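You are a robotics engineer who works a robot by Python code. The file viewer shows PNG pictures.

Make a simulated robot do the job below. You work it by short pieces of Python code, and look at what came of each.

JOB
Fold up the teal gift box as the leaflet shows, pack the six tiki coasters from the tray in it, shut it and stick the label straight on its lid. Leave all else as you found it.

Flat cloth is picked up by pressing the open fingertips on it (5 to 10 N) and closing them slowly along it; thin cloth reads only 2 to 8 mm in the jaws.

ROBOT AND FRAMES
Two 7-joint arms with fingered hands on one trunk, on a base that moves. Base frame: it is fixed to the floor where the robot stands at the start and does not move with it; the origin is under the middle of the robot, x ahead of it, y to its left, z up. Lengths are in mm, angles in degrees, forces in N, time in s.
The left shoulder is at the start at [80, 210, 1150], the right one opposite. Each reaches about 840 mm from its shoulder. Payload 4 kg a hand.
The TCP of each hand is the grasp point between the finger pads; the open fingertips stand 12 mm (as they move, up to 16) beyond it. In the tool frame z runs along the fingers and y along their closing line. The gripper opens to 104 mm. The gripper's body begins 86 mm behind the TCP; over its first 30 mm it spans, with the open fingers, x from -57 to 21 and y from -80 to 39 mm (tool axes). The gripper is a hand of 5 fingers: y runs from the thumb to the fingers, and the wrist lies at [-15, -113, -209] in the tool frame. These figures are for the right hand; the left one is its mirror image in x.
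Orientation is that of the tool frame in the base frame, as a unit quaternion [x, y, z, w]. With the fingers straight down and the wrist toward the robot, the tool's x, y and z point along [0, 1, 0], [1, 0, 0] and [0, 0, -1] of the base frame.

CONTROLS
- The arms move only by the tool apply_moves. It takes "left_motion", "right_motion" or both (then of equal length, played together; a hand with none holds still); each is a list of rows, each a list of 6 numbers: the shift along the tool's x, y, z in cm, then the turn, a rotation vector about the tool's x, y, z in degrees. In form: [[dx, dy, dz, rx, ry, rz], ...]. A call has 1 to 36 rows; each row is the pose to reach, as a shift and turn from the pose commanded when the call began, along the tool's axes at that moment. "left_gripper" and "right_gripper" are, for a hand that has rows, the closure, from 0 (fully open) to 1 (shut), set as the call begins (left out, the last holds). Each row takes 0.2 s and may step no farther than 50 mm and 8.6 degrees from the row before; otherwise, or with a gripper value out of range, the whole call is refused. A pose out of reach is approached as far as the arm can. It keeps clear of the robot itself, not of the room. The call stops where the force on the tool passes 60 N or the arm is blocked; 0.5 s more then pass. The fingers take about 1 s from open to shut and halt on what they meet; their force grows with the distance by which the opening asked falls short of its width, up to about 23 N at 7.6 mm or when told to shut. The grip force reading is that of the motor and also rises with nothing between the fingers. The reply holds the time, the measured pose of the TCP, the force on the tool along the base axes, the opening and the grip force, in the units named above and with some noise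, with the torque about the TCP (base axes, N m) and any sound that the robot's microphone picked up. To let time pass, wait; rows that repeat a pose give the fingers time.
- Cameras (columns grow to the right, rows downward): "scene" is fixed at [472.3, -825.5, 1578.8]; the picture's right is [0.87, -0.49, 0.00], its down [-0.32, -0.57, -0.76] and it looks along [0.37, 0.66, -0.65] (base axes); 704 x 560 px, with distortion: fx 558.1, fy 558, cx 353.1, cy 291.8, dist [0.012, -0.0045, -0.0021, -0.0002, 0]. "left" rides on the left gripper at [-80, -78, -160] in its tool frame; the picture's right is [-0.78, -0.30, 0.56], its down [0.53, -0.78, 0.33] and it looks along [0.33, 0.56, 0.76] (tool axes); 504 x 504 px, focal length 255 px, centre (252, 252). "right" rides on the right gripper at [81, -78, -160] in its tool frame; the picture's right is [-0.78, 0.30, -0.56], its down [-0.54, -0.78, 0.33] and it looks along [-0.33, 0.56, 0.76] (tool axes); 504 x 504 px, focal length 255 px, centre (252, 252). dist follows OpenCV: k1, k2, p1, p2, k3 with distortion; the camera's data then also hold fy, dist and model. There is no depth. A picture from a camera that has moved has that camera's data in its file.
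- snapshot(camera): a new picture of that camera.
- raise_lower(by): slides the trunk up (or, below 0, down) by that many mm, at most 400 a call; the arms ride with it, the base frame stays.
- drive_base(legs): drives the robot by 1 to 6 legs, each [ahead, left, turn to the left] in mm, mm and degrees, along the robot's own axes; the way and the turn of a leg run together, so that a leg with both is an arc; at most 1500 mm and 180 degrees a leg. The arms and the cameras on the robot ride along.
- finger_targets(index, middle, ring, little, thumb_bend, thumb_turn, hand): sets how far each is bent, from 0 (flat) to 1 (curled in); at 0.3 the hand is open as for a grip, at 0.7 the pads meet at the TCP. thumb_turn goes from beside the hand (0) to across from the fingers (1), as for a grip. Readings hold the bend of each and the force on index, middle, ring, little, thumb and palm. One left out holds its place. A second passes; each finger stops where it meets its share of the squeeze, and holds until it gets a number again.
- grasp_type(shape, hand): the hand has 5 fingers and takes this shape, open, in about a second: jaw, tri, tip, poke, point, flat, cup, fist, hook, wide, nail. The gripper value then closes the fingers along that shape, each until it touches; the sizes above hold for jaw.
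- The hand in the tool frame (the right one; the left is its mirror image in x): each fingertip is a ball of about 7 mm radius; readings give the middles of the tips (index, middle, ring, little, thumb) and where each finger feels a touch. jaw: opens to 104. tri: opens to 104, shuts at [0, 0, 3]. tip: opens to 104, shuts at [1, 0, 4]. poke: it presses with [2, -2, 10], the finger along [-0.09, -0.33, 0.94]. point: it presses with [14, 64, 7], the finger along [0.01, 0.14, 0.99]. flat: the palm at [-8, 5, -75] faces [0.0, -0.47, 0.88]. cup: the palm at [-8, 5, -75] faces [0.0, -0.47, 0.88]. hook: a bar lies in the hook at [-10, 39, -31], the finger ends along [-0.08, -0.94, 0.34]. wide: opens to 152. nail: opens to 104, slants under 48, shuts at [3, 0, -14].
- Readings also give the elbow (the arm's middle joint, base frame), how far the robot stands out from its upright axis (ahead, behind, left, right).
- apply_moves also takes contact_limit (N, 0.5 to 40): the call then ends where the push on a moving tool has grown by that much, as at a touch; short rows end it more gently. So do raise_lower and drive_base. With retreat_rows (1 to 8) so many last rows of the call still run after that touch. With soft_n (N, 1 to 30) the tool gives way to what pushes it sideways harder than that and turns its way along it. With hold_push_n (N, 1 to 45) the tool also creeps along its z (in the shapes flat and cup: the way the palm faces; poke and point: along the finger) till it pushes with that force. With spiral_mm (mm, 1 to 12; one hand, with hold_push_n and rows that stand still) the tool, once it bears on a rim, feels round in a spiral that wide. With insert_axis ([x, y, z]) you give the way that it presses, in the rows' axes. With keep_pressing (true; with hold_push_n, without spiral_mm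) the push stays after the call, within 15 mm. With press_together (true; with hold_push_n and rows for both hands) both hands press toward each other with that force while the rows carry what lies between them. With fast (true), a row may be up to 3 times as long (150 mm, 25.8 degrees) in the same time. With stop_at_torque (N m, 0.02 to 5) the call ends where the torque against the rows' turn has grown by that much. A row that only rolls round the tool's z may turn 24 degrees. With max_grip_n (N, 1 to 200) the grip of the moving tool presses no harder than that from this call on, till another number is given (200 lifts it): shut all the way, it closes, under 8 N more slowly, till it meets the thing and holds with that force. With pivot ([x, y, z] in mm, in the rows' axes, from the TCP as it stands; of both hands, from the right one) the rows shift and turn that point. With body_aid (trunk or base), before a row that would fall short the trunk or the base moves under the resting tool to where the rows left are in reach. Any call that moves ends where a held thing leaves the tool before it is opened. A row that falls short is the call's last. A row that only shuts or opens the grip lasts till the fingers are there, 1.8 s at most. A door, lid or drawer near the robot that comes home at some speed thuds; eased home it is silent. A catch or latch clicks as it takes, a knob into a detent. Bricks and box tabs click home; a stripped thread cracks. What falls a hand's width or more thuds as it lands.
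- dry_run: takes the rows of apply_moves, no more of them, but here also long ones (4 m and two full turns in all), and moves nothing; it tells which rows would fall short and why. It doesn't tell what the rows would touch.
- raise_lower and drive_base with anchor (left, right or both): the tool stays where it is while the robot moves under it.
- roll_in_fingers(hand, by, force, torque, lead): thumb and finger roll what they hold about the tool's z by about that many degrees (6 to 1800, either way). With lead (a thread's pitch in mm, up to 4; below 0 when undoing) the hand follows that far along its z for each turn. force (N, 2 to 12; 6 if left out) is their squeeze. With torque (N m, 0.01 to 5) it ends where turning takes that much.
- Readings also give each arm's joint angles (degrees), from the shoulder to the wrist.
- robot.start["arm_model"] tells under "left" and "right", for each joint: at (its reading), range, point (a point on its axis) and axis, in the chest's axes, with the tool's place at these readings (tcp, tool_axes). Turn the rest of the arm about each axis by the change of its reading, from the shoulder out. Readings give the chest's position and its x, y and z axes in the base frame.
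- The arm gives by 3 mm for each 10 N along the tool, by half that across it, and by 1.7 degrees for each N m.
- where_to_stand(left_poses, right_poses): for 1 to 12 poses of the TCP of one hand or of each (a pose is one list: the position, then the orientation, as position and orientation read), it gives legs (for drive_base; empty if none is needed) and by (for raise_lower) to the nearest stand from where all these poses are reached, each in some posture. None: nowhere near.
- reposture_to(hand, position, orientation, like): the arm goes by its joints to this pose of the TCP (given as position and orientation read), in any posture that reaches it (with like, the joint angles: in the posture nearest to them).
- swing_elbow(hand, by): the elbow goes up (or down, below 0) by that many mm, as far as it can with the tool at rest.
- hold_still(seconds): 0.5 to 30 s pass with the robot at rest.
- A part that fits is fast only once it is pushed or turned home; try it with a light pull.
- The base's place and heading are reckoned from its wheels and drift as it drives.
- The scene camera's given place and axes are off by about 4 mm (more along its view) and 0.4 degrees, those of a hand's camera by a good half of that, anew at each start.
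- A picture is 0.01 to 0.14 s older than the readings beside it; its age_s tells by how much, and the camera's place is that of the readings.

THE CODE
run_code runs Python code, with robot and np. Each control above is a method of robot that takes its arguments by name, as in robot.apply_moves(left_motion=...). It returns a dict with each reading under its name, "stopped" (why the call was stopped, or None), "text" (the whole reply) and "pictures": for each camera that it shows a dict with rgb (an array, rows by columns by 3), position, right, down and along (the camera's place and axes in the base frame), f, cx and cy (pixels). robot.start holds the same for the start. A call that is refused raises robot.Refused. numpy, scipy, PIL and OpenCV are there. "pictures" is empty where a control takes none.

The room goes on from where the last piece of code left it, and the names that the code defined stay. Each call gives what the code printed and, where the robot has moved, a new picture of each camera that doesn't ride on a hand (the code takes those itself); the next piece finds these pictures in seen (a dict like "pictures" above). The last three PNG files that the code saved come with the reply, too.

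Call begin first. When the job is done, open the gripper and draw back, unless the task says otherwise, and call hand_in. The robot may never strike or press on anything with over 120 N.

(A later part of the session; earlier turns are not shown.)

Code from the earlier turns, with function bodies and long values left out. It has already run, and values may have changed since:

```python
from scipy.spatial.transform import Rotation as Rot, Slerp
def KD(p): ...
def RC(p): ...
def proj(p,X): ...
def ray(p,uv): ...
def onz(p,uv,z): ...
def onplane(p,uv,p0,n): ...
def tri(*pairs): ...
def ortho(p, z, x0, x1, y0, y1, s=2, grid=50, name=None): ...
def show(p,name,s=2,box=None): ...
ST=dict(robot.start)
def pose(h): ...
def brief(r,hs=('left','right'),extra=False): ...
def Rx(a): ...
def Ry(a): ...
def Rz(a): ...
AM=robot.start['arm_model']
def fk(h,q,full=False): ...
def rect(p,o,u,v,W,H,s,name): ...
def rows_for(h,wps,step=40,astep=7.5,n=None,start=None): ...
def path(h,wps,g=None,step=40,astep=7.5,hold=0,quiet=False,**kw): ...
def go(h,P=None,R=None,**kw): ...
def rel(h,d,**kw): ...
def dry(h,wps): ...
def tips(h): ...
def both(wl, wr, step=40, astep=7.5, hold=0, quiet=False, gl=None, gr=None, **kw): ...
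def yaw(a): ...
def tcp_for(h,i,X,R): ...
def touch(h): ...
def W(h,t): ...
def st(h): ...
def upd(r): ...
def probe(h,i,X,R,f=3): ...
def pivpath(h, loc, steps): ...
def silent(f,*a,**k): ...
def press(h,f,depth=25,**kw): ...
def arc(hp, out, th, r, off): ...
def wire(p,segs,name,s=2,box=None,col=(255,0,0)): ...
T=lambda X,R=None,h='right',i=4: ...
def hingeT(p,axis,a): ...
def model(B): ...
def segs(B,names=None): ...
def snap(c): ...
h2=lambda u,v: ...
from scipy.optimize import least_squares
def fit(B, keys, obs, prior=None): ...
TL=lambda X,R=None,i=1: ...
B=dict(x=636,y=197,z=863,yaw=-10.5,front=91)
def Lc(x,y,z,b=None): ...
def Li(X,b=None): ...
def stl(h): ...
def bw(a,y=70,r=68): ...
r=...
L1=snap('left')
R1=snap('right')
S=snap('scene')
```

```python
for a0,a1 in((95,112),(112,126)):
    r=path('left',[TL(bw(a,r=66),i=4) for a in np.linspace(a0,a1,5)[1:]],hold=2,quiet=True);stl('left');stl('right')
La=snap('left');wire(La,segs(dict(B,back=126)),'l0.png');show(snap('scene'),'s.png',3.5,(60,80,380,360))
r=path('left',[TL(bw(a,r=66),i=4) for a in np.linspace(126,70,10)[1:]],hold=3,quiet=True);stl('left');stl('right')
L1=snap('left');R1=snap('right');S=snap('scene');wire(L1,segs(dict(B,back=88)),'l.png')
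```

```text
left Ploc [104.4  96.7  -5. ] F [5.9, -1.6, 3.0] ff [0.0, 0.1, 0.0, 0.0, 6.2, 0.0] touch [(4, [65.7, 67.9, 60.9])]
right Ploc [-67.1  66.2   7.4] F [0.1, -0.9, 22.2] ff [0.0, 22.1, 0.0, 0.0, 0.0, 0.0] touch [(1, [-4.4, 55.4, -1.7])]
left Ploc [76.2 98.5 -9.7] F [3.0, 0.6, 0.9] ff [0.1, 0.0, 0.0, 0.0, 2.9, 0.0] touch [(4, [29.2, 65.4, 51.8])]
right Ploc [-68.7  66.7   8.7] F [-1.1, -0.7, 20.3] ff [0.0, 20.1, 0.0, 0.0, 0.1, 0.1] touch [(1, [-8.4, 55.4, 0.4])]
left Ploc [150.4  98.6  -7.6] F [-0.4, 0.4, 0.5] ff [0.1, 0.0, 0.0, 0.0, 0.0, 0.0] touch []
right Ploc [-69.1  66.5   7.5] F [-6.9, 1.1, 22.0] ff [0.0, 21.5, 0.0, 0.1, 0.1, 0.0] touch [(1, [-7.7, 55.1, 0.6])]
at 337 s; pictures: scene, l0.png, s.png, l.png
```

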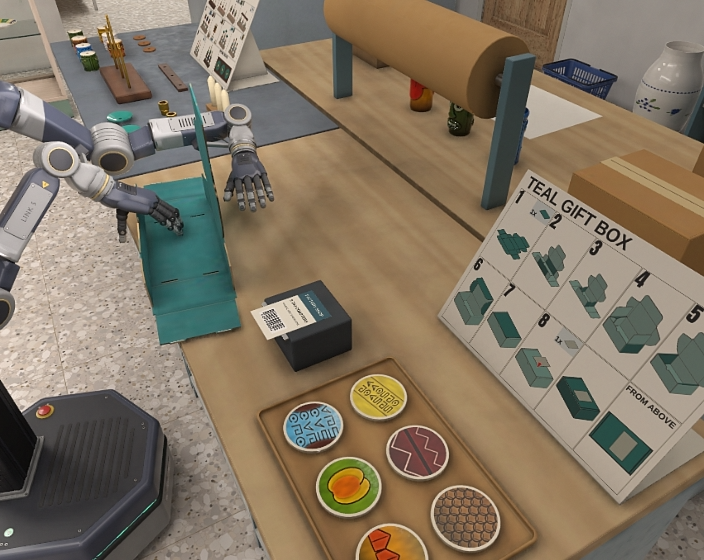

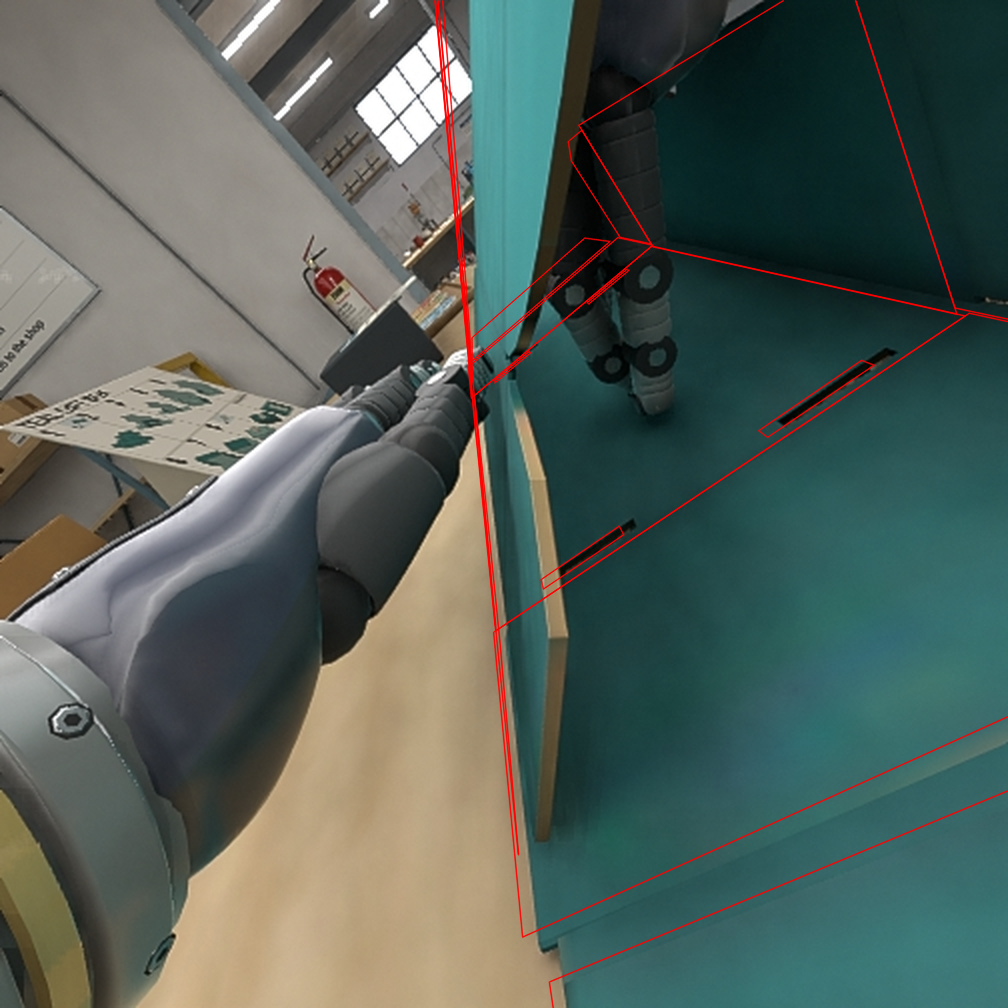

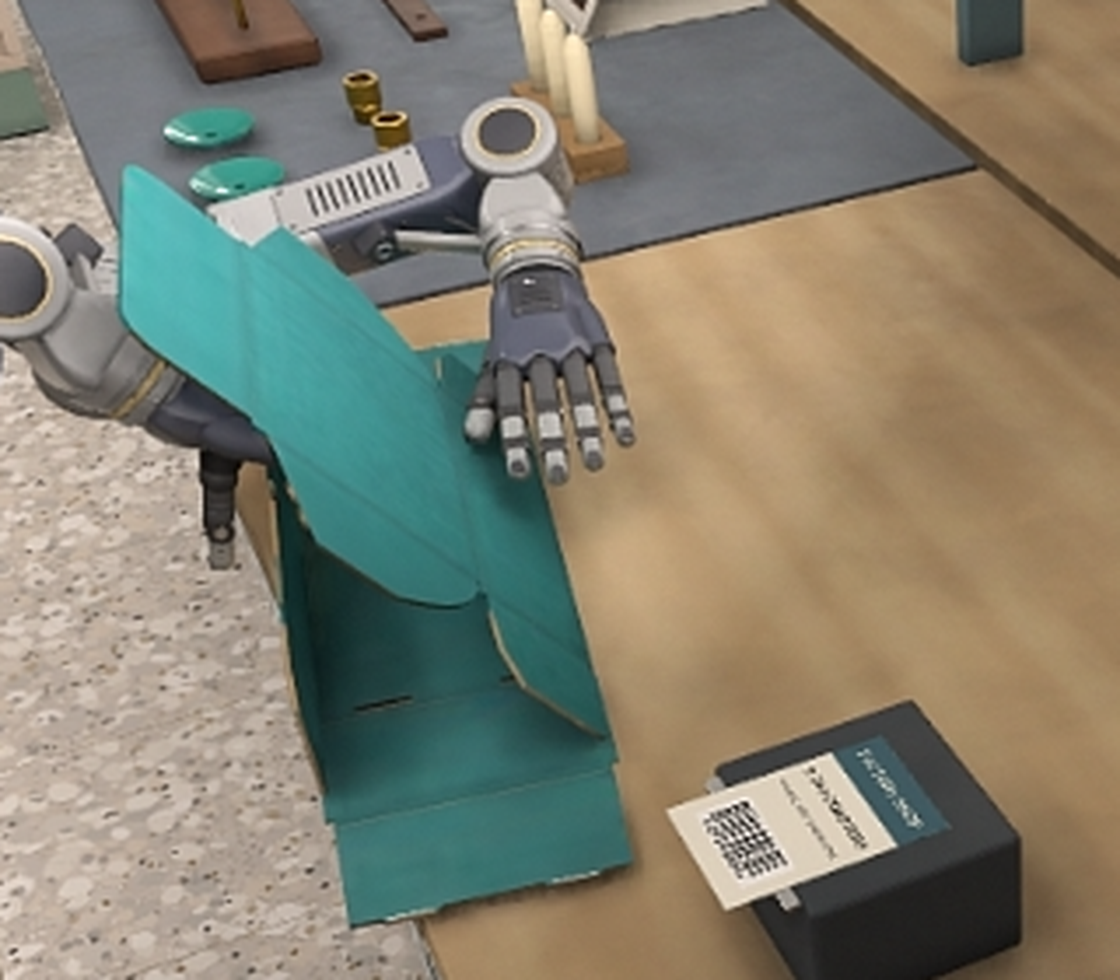

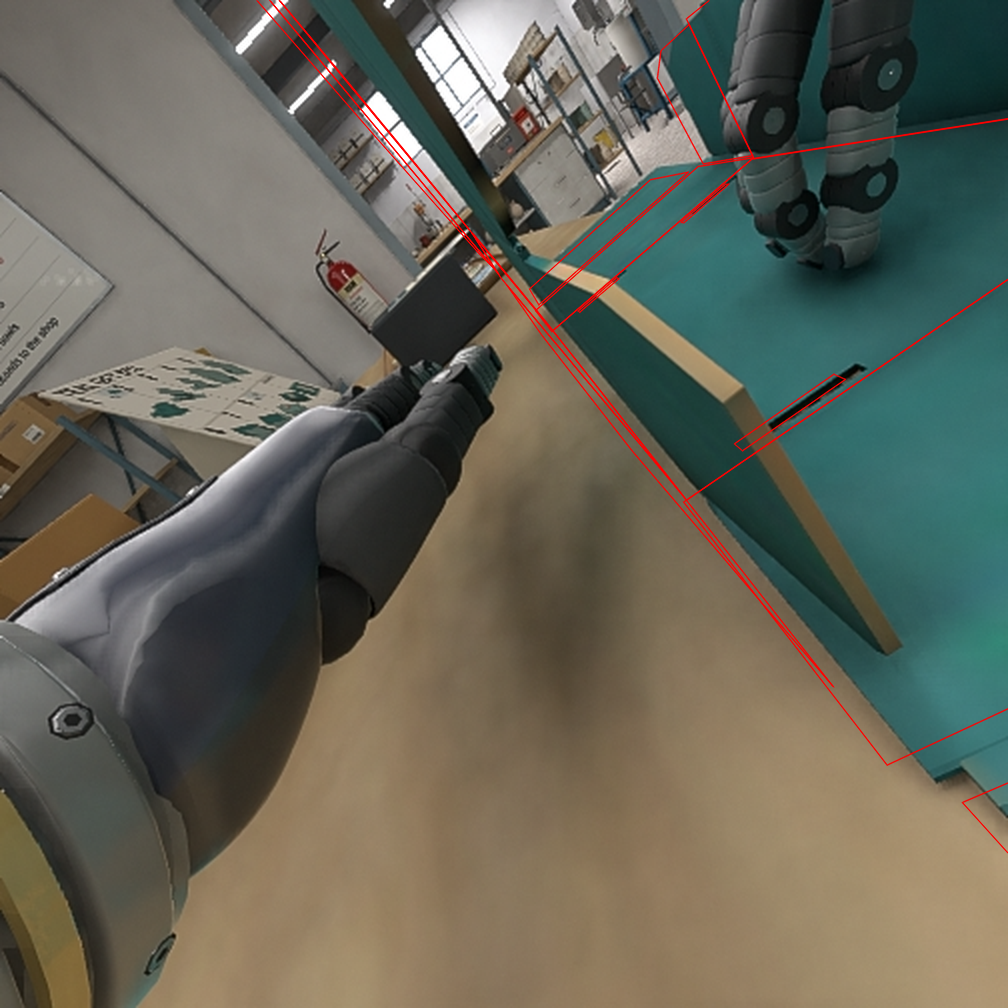

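```python
B.update(x=630,y=199)
print(Li(tips('left')))
R1_=yaw(-103)@Rx(-12);R2_=yaw(-100)@Rx(-8);R3_=yaw(-75)@Rx(-15)
wp=[TL(Lc(150,110,70),R1_),TL(Lc(148,215,80),R2_),TL(Lc(60,225,150),yaw(-85)@Rx(-12)),TL(Lc(15,200,195),R3_),TL(Lc(15,30,195),R3_)]
dry('left',wp)
```

```text
[[134.6  23.5  55.8]
 [157.1  11.   56.8]
 [178.7  18.5  56.7]
 [202.9  42.7  54.5]
 [110.2  71.8  59.1]]
every row is in reach
left fingertips at the last pose, as now bent (base frame): [[624.0, 230.0, 1058.0], [649.0, 226.0, 1056.0], [667.0, 240.0, 1058.0], [682.0, 271.0, 1060.0], [585.0, 266.0, 1070.0]]
at 337 s; pictures: scene
```

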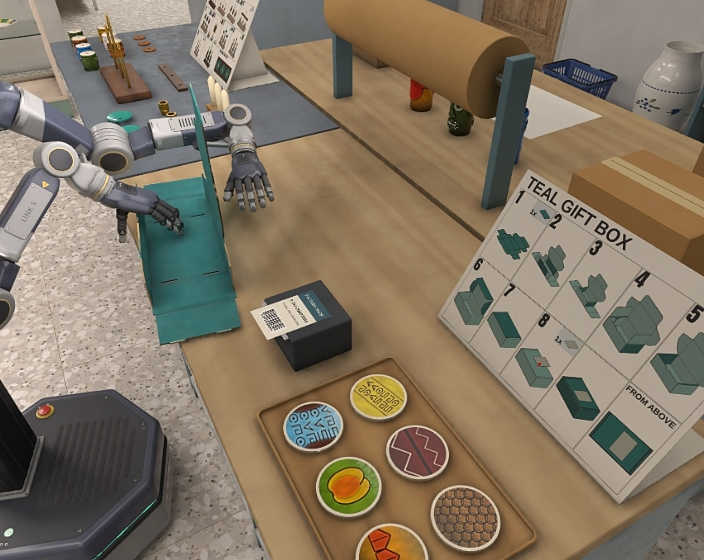

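```python
r=path('left',wp,step=25,contact_limit=6,quiet=True);stl('left');print(Li(tips('left')))
L1=snap('left');R1=snap('right');S=snap('scene');b=dict(B,back=93,beL=10)
wire(R1,segs(b),'r.png');wire(L1,segs(b),'l.png');wire(S,segs(b),'s.png',3.5,(60,60,380,360))
```

```text
left Ploc [-39.4 112.7 146.7] F [0.1, 0.3, 0.3] ff [0.1, 0.0, 0.0, 0.0, 0.0, 0.1] touch []
[[-12.9  29.3 194.7]
 [ 12.9  30.1 193.4]
 [ 27.9  47.3 194.8]
 [ 36.5  80.3 197.3]
 [-57.6  57.5 207. ]]
at 361 s; pictures: scene, r.png, l.png, s.png
```

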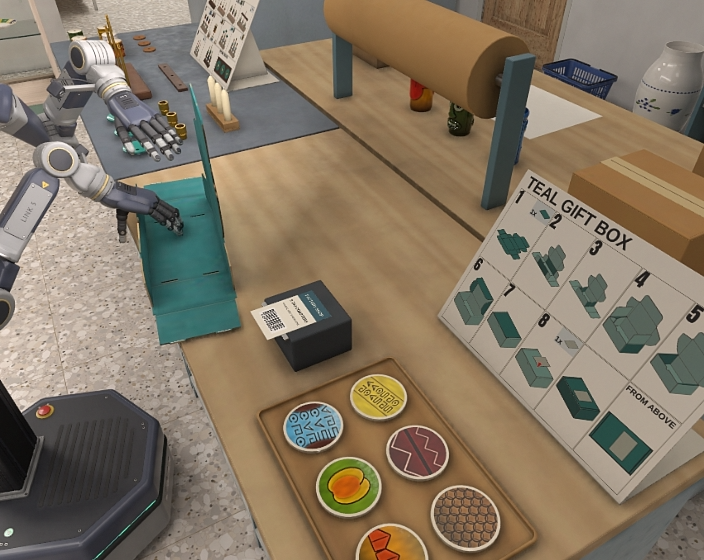

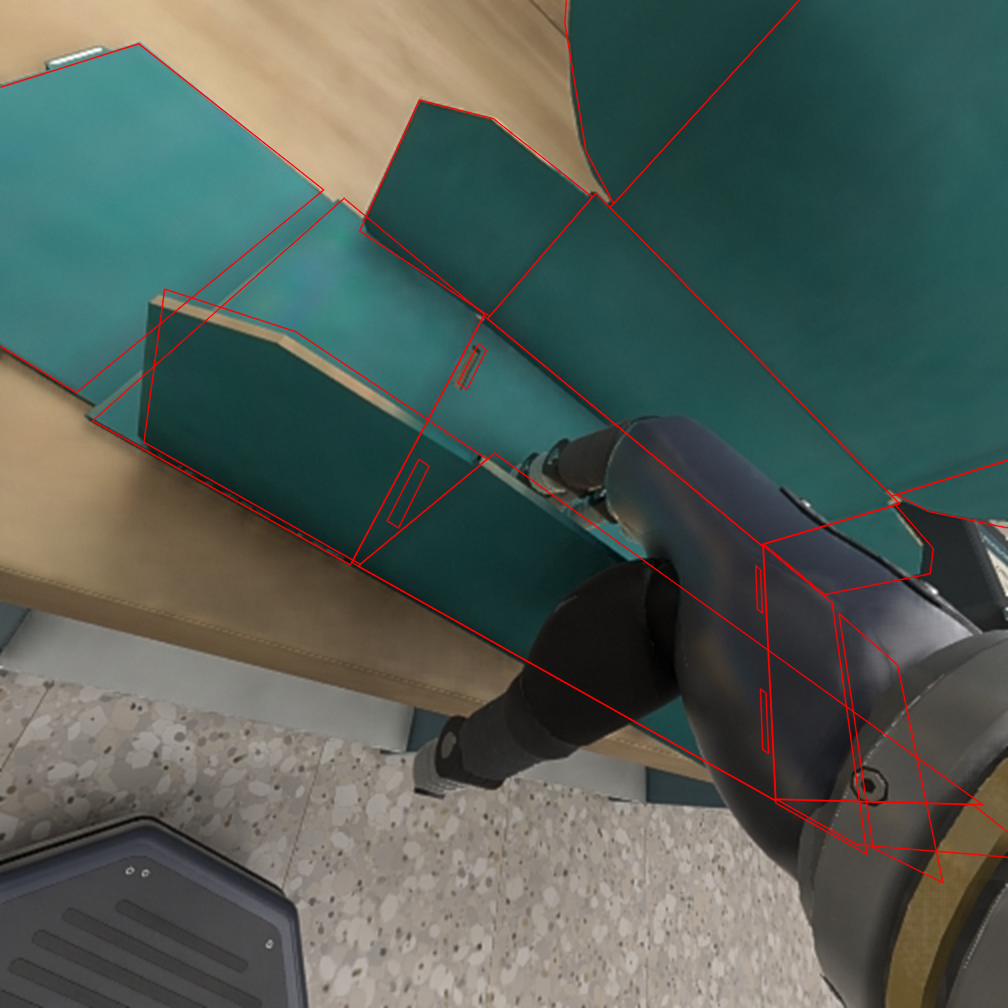

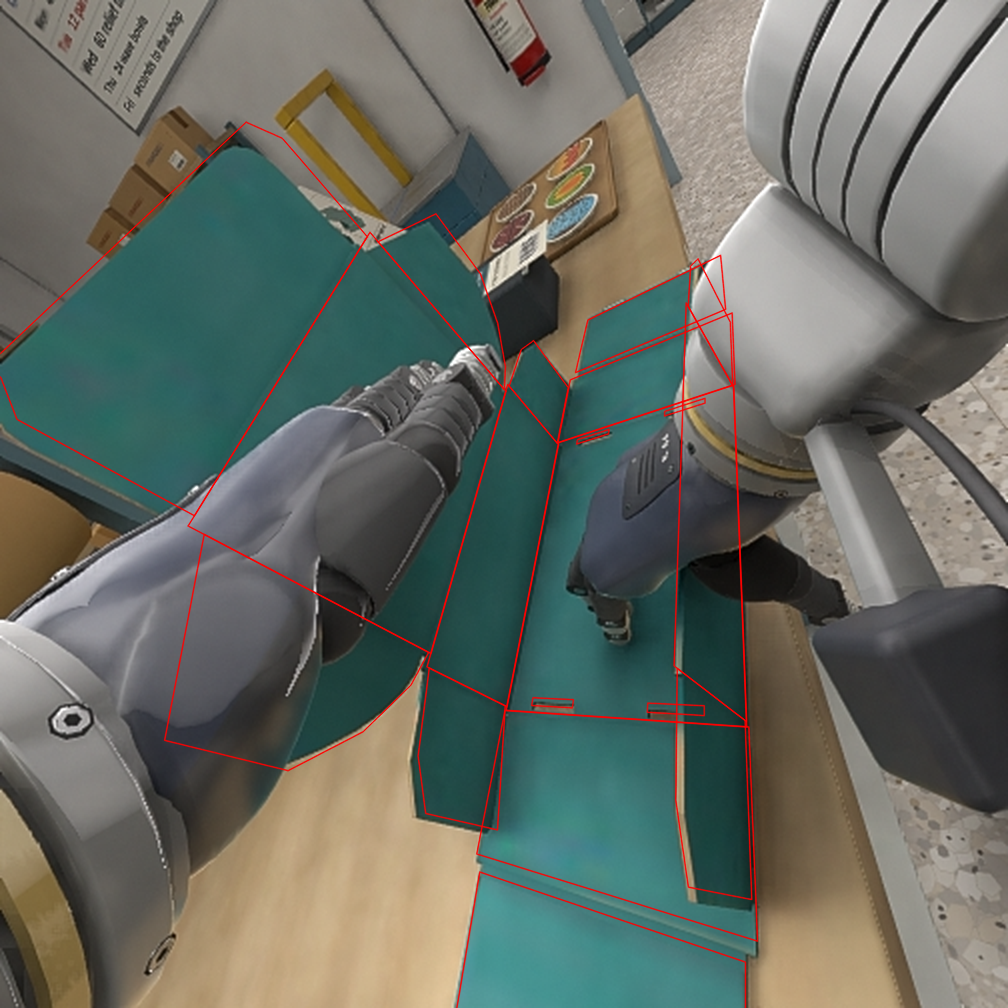

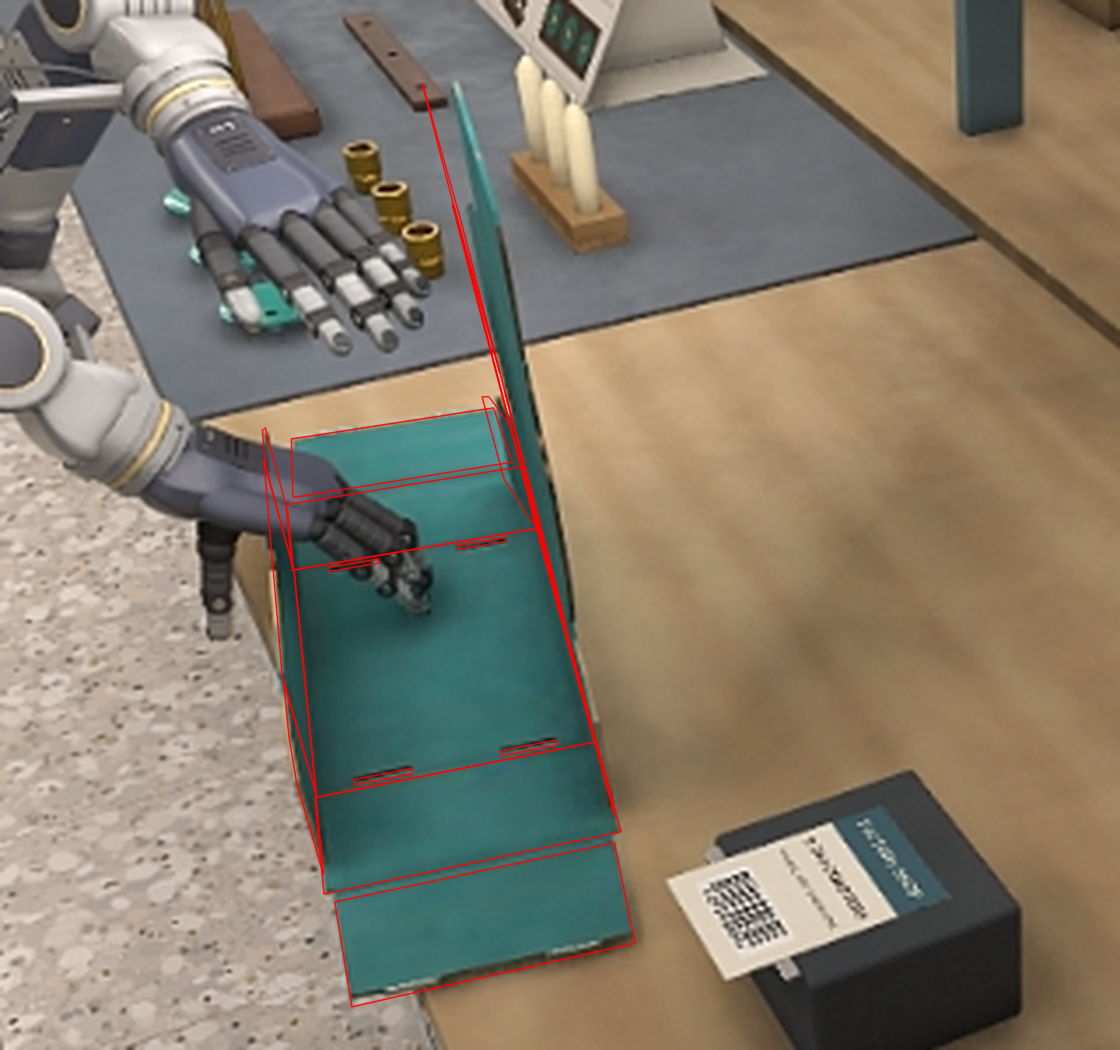

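```python
def push_lid(dx):
    P=pose('left')[0];u=Rz(B['yaw'])@np.array([1,0,0.])
    r=go('left',P+u*dx+[0,0,-5],step=10,hold=3,quiet=True);stl('left');Sa=snap('scene')
    r=go('left',P,step=10,hold=4,quiet=True);return Sa,snap('scene')
Sa,Sb=push_lid(88)
wire(Sa,segs(dict(B,back=78,lid=-7)),'s0.png',2.5,(60,60,380,360));wire(Sb,segs(dict(B,back=88,lid=0)),'s.png',3.5,(60,60,380,360))
```

```text
left Ploc [ 50.2 113.6 142.2] F [-0.6, -0.3, -0.5] ff [0.0, 0.0, 0.0, 0.1, 0.1, 0.0] touch []
at 367 s; pictures: scene, s0.png, s.png
```

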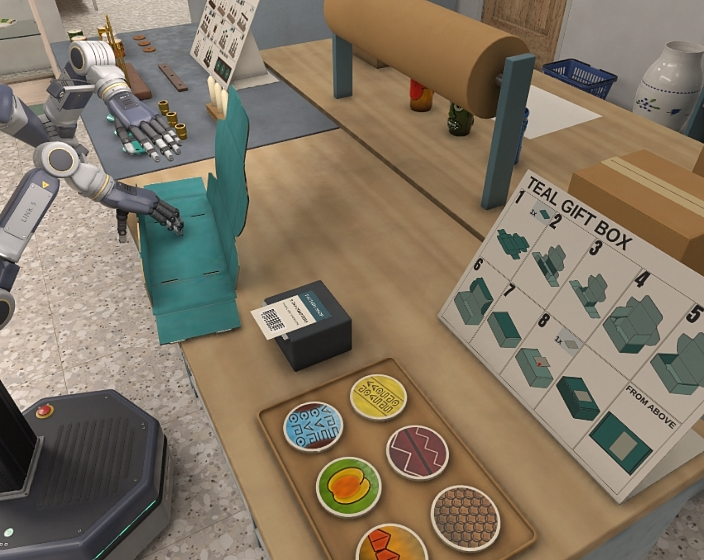

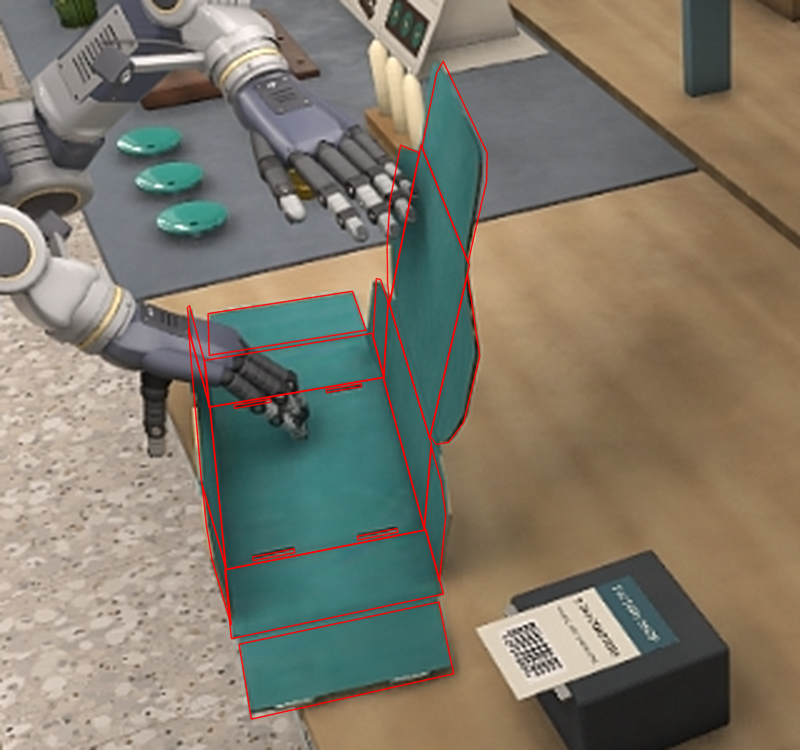

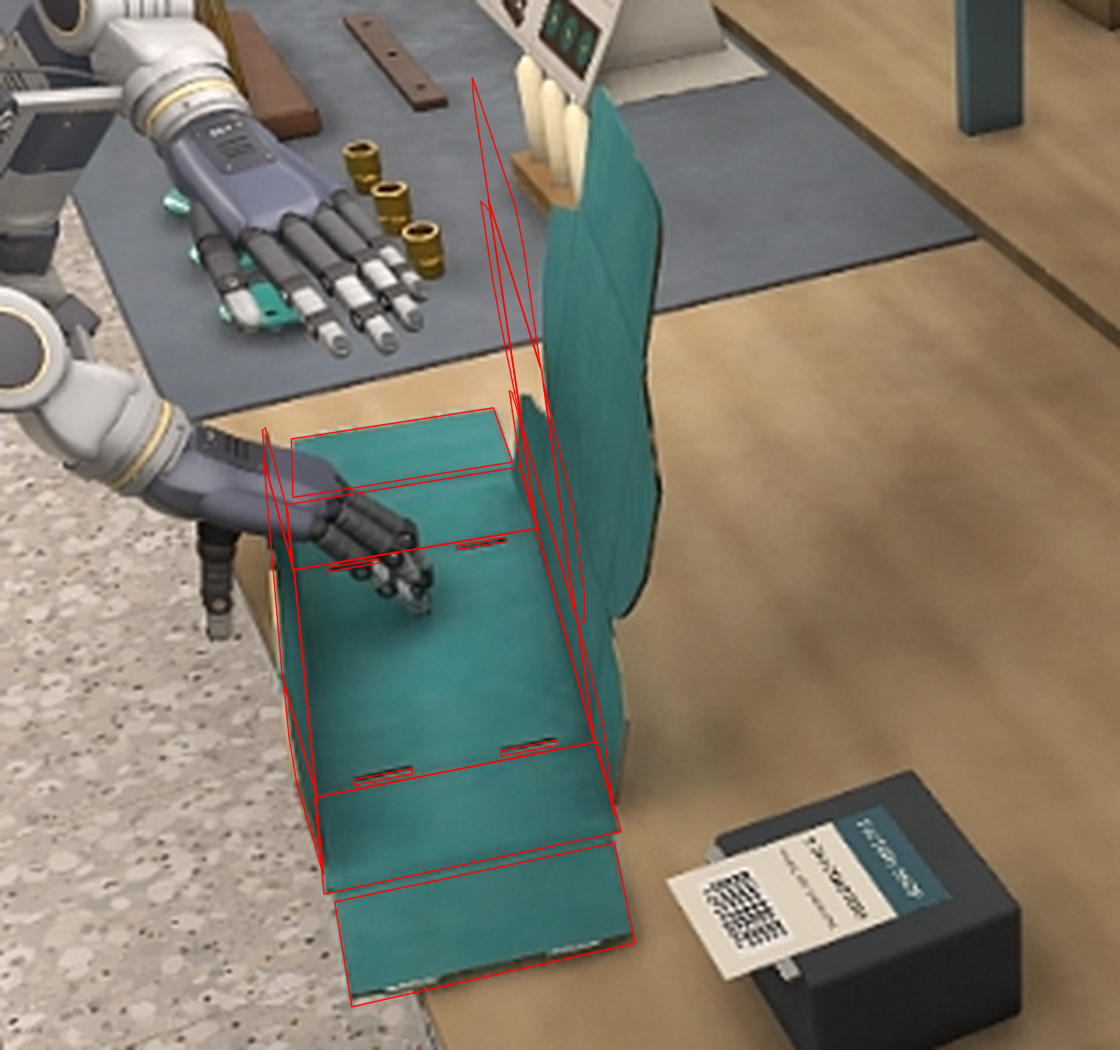

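```python
r=go('left',[520,480,1080],yaw(-50),quiet=True)
r=rel('right',[0,0,100],step=25,quiet=True)
r=go('right',[520,120,1040],yaw(10),quiet=True)
r=upd(robot.raise_lower(by=120));print(r['chest position'])
r=upd(robot.drive_base(legs=[[0,0,19.3],[-70,-85,0]]));print(r['robot x, y, heading'])
upd(robot.grasp_type(shape='jaw',hand='left'))
r=both([([600,400,1080],yaw(-25))],[([600,20,1080],yaw(25))]);brief(r,extra=True)
L1=snap('left');R1=snap('right');S=snap('scene');b=dict(B,back=75,beL=10)
wire(R1,segs(b),'r.png');wire(L1,segs(b),'l.png');wire(S,segs(b),'s.png',3.5,(60,60,380,360))
```

```text
[192.2, 293.5, 1286.7]
[125.4, 207.0, 0.4]
t=380.6 stop=None
 left p=[599.1, 399.2, 1080.4] F=[-0.4, 0.4, -0.1] w=97.5 ff=[0.0, 0.0, 0.1, 0.0, 0.1, 0.0]
 right p=[601.3, 20.6, 1080.6] F=[0.1, 0.6, -0.3] w=98.1 ff=[0.0, 0.0, 0.0, 0.0, 0.0, 0.0]
  # left joints allow a turn about the tool's z of: [180.0, -150.0]
  # right joints allow a turn about the tool's z of: [220.0, -120.0]
t=380.6 stop=None
 left p=[599.1, 399.2, 1080.4] F=[-0.4, 0.4, -0.1] w=97.5 ff=[0.0, 0.0, 0.1, 0.0, 0.1, 0.0]
    j=[58.4, 63.7, -69.6, 112.3, 59.2, -82.1, 17.0] el=[323.5, 656.5, 1148.7] tips=[[-6.8, 57.4, 3.2], [11.3, 59.2, 3.9], [27.3, 60.4, 0.6], [42.7, 57.2, -19.2], [0.2, -58.9, 0.4]]
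 right p=[601.3, 20.6, 1080.6] F=[0.1, 0.6, -0.3] w=98.1 ff=[0.0, 0.0, 0.0, 0.0, 0.0, 0.0]
    j=[-47.4, 82.3, 84.0, 112.0, -47.7, -96.0, -84.1] el=[388.8, 234.0, 1247.2] tips=[[5.5, 58.0, 2.7], [-11.3, 59.5, 4.4], [-27.7, 58.8, 0.2], [-42.4, 56.4, -17.9], [0.0, -58.7, 2.4]]
  # left joints allow a turn about the tool's z of: [180.0, -150.0]
  # right joints allow a turn about the tool's z of: [220.0, -120.0]
at 381 s; pictures: scene, r.png, l.png, s.png
```

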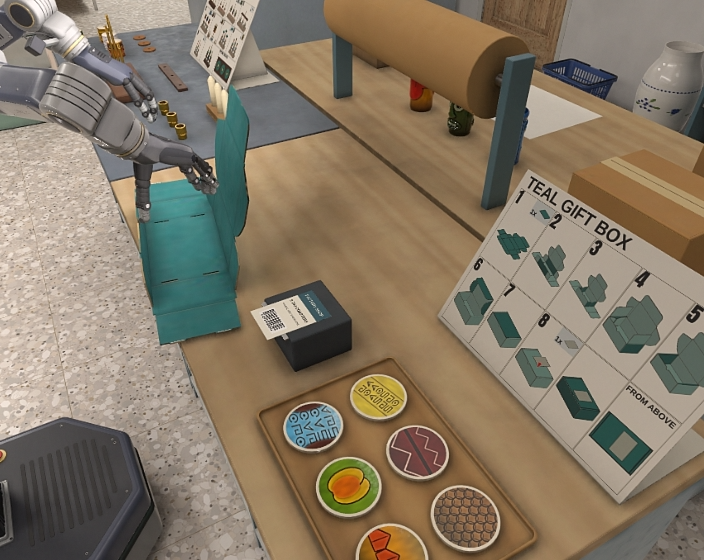

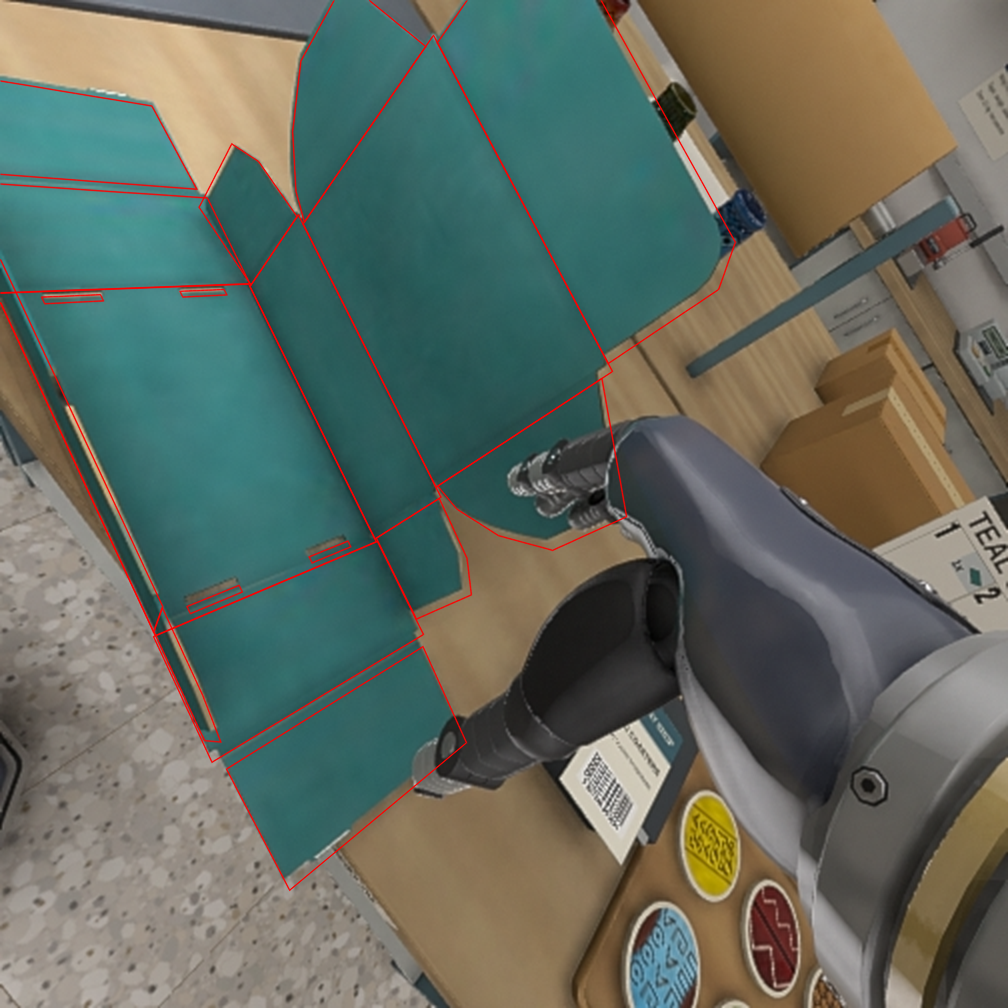

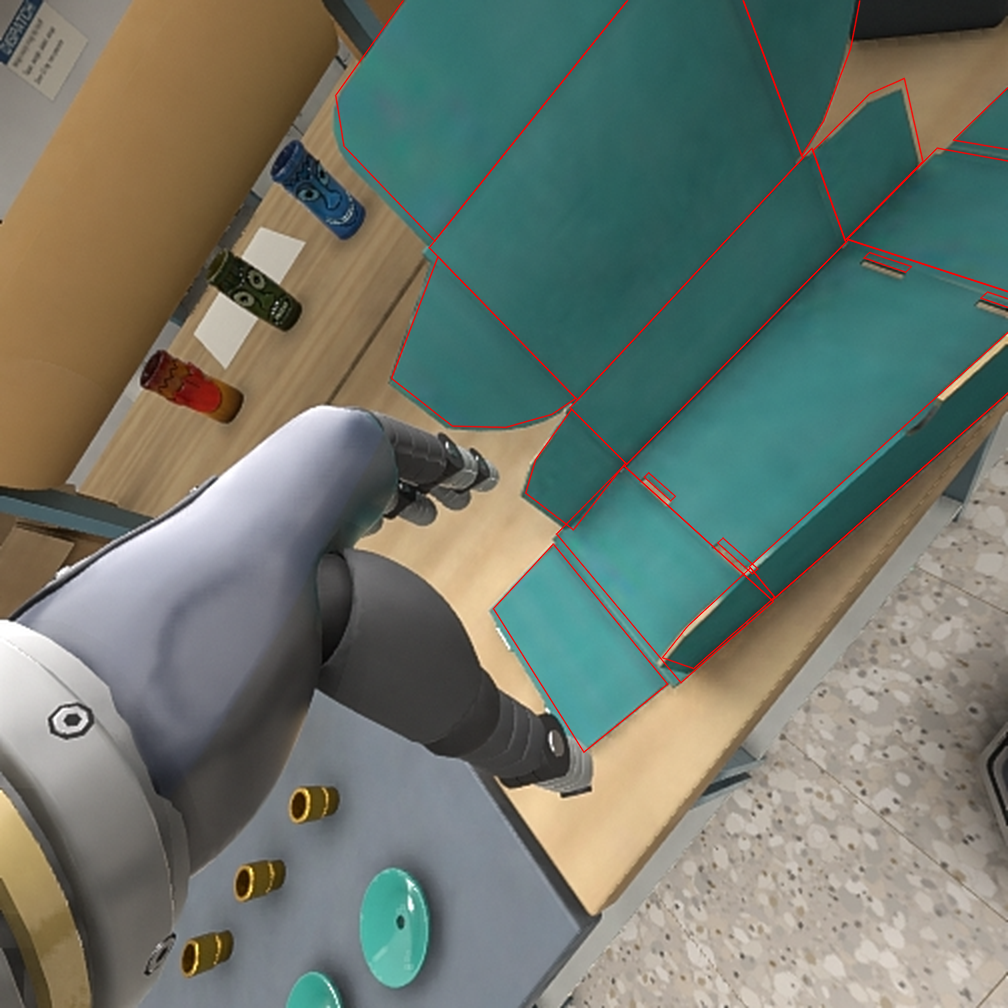

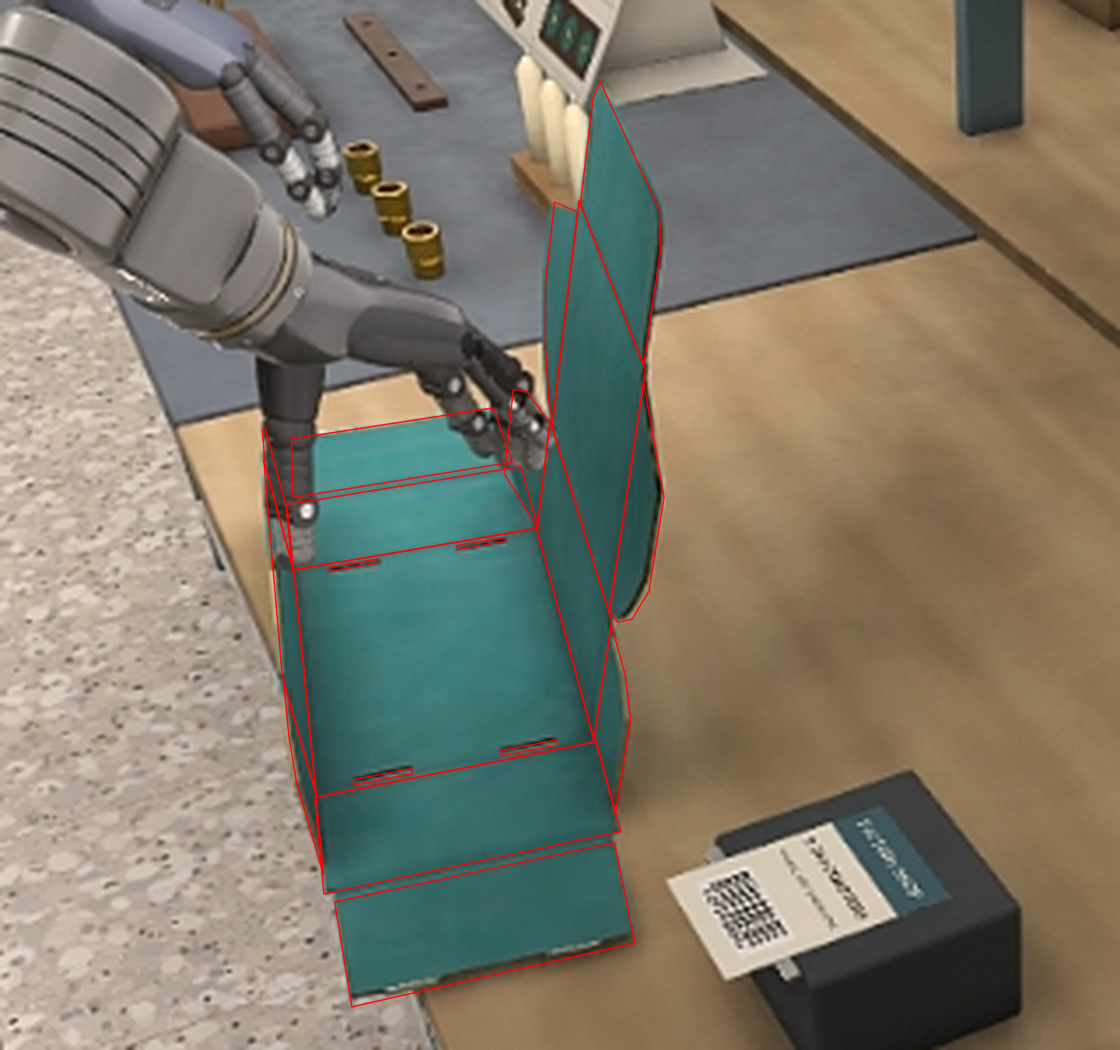

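```python
B.update(back=75,beL=10,y=200)
def chest():
    return np.array(ST['chest position']),np.array(ST['chest axes']).T
def ik(h,P,R,q0,w=0.02):
    c,A=chest();Pc=A.T@(np.array(P)-c);Rc=A.T@R
    rg=np.array(AM[h]['range']);q0=np.array(q0,float)
    def f(q):
        p,r=fk(h,q);return np.r_[p-Pc,300*Rot.from_matrix(r.T@Rc).as_rotvec(),w*(q-q0)]
    s=least_squares(f,np.clip(q0,rg[:,0]+1,rg[:,1]-1),bounds=(rg[:,0],rg[:,1]))
    p,r,pts,ax=fk(h,s.x,True)
    return s.x.round(1),round(float(np.linalg.norm(s.fun[:6])),1),(A@pts[3]+c).round()
r=go('right',[500,-110,1120],yaw(20),quiet=True);brief(r,('right',),True)
q,e,el=ik('right',[520,-110,1100],yaw(20),[58,64,-70,112,59,-82,17]);print(q,e,el)
r=upd(robot.reposture_to(hand='right',position=[520,-110,1100],orientation=list(Rot.from_matrix(yaw(20)).as_quat()),like=[float(x) for x in q]));brief(r,('right',),True)
```

```text
t=384.2 stop=None
 right p=[499.3, -113.1, 1117.7] F=[-0.8, -0.2, -0.5] w=98.1 ff=[0.1, 0.0, 0.0, 0.1, 0.0, 0.0]
    j=[-21.0, 106.0, 88.2, 122.1, -71.9, -102.0, -118.4] el=[463.8, 124.0, 1369.2] tips=[[5.5, 58.0, 2.7], [-11.3, 59.5, 4.4], [-27.7, 58.8, 0.2], [-42.4, 56.4, -17.9], [0.0, -58.7, 2.4]]
  # right joints allow a turn about the tool's z of: [260.0, -70.0]
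[ 86.7  59.6 -61.9 118.9  72.8 -89.9  -1.2] 0.0 [ 201. -256. 1124.]
t=391.1 stop=None
 right p=[520.8, -110.5, 1099.8] F=[0.9, 0.1, -0.1] w=98.1 ff=[0.0, 0.0, 0.1, 0.0, 0.0, 0.1]
    j=[87.5, 58.7, -61.9, 119.4, 72.7, -90.0, -1.8] el=[195.8, -255.0, 1123.2] tips=[[5.5, 58.0, 2.7], [-11.3, 59.5, 4.4], [-27.7, 58.8, 0.2], [-42.4, 56.4, -17.9], [0.0, -58.7, 2.4]]
at 391 s; pictures: scene
```

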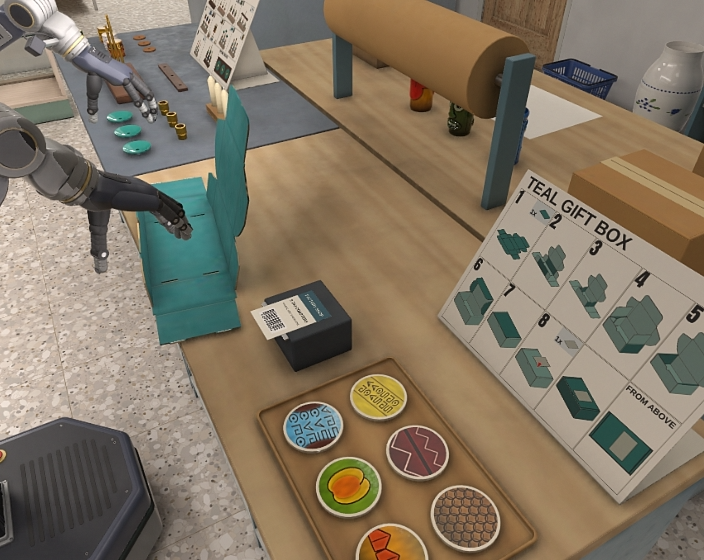

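```python
Rl=yaw(-14)
r=path('left',[(Lc(-79,80,130),Rl)],g=0.5,quiet=True)
r=path('left',[(Lc(-79,80,45),Rl)],step=15,quiet=True)
r=rel('left',[0,0,0.01],g=1.0,hold=4,max_grip_n=10,quiet=True);stl('left')
B1=dict(B,x=591,y=212,yaw=0)
r=path('left',[(Lc(-79,80,45,B1),yaw(-2))],step=6,astep=2,hold=2,quiet=True);stl('left')
L1=snap('left');R1=snap('right');S=snap('scene')
wire(R1,segs(B1),'r.png');wire(S,segs(B1),'s.png',3.5,(60,60,380,360))
```

```text
left Ploc [-79.6  84.3  48.2] F [-0.1, -0.1, 0.9] ff [6.0, 1.8, 3.2, 0.0, 10.8, 0.0] touch [(0, [-81.1, 79.1, 43.2]), (1, [-79.0, 95.8, 44.3]), (2, [-80.8, 111.1, 47.3]), (4, [-83.5, 84.8, 45.4])]
left Ploc [-131.3   66.9   46.1] F [0.4, -0.3, 4.2] ff [8.8, 2.1, 1.7, 0.0, 11.0, 0.0] touch [(0, [-129.9, 60.7, 39.7]), (1, [-134.0, 77.6, 41.1]), (2, [-139.2, 93.0, 43.9]), (4, [-135.5, 66.8, 44.0])]
at 402 s; pictures: scene, r.png, s.png
```

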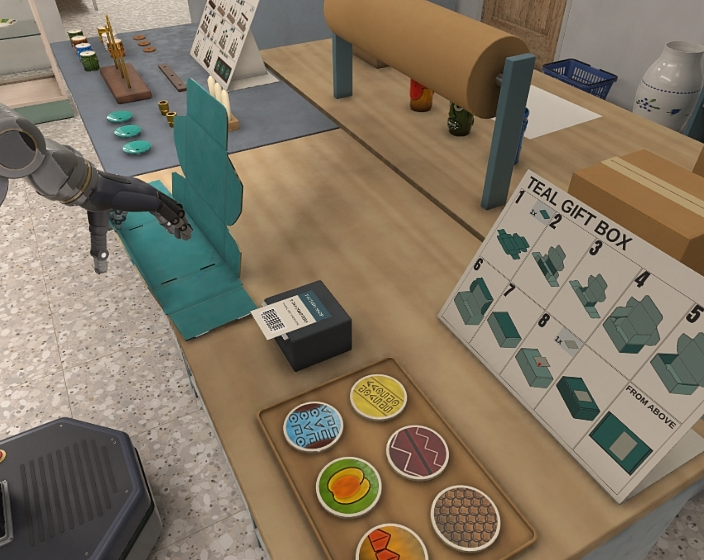

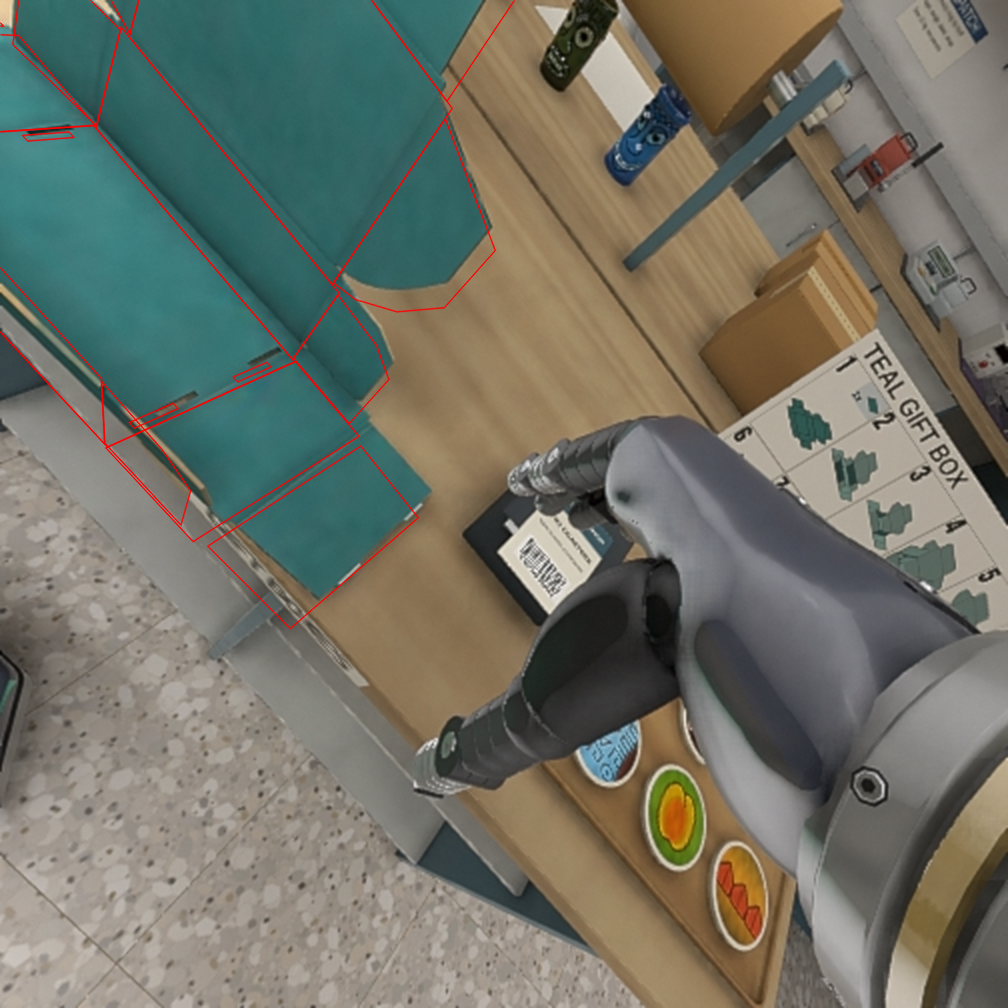

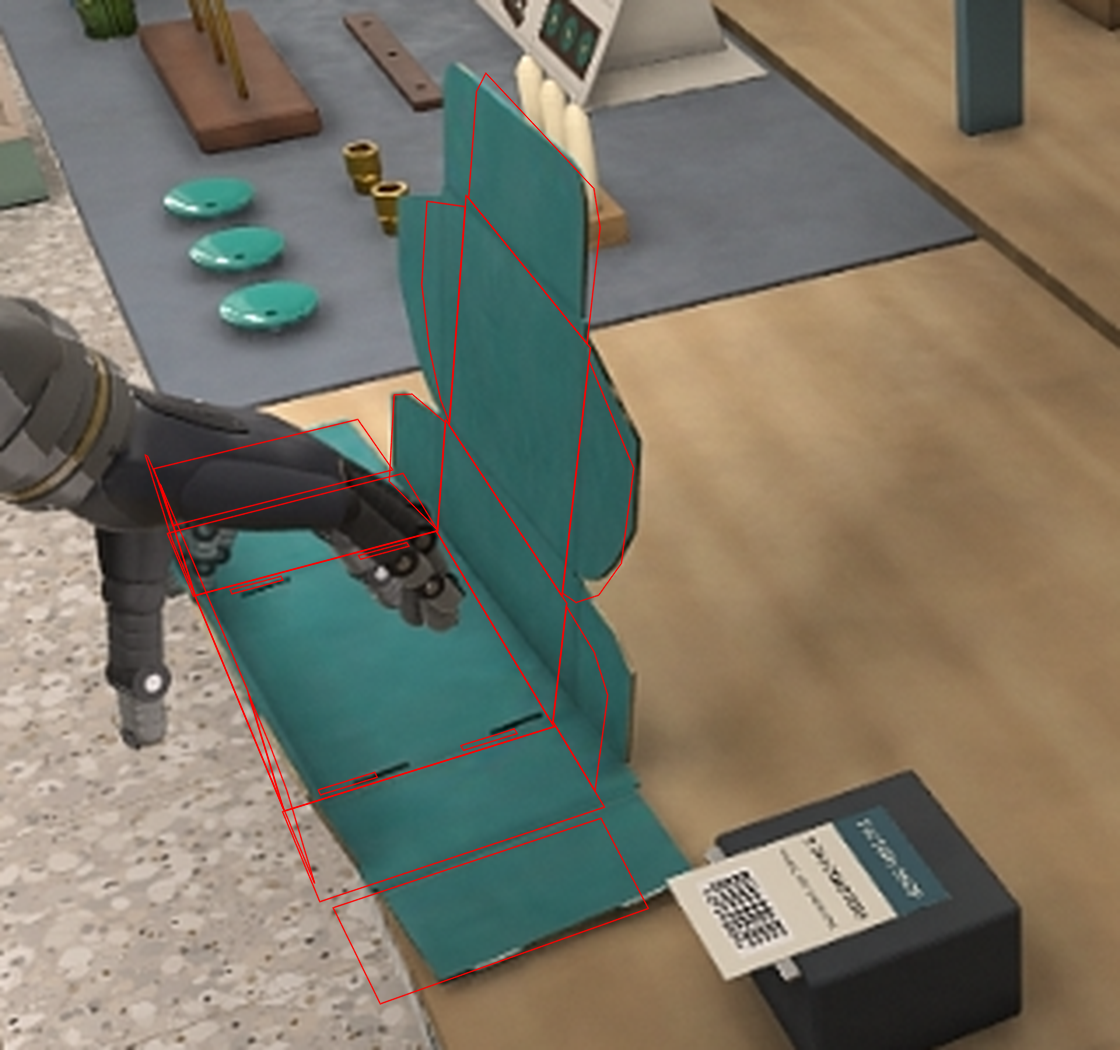

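```python
r=go('left',pose('left')[0]+[0,0,1.5],yaw(-8),step=6,astep=1.5,hold=2,quiet=True);st('left')
r=rel('left',[0,0,0.01],g=0.5,hold=3,quiet=True)
r=path('left',[(pose('left')[0]+[0,0,80],None),([540,420,1060],yaw(-35))],quiet=True)
r=go('right',[570,110,1040],yaw(70),quiet=True);brief(r,('right',),True)
L1=snap('left');R1=snap('right');S=snap('scene')
wire(R1,segs(B1),'r.png');wire(L1,segs(B1),'l.png');wire(S,segs(B1),'s.png',3.5,(60,60,380,360))
```

```text
left P [511.4, 290.7, 908.6] F [-0.4, 1.1, 3.5] ff [10.9, 1.2, 0.2, 0.0, 10.5, 0.1] touch [(0, [-8.5, 1.7, 6.0], [511.9, 282.1, 902.6]), (1, [9.9, -1.6, 6.4], [511.1, 300.7, 902.2]), (4, [0.8, -4.3, 2.0], [507.2, 292.1, 906.6])]
t=409.9 stop=None
 right p=[569.5, 113.7, 1039.5] F=[0.1, -0.7, 0.0] w=98.1 ff=[0.1, 0.1, 0.1, 0.0, 0.0, 0.1]
    j=[48.3, 58.8, -71.3, 103.1, 77.0, -79.2, -24.3] el=[360.4, -201.8, 1125.9] tips=[[5.5, 58.0, 2.7], [-11.3, 59.5, 4.4], [-27.7, 58.8, 0.2], [-42.4, 56.4, -17.9], [0.0, -58.7, 2.4]]
  # right joints allow a turn about the tool's z of: [90.0, -160.0]
at 410 s; pictures: scene, r.png, l.png, s.png
```

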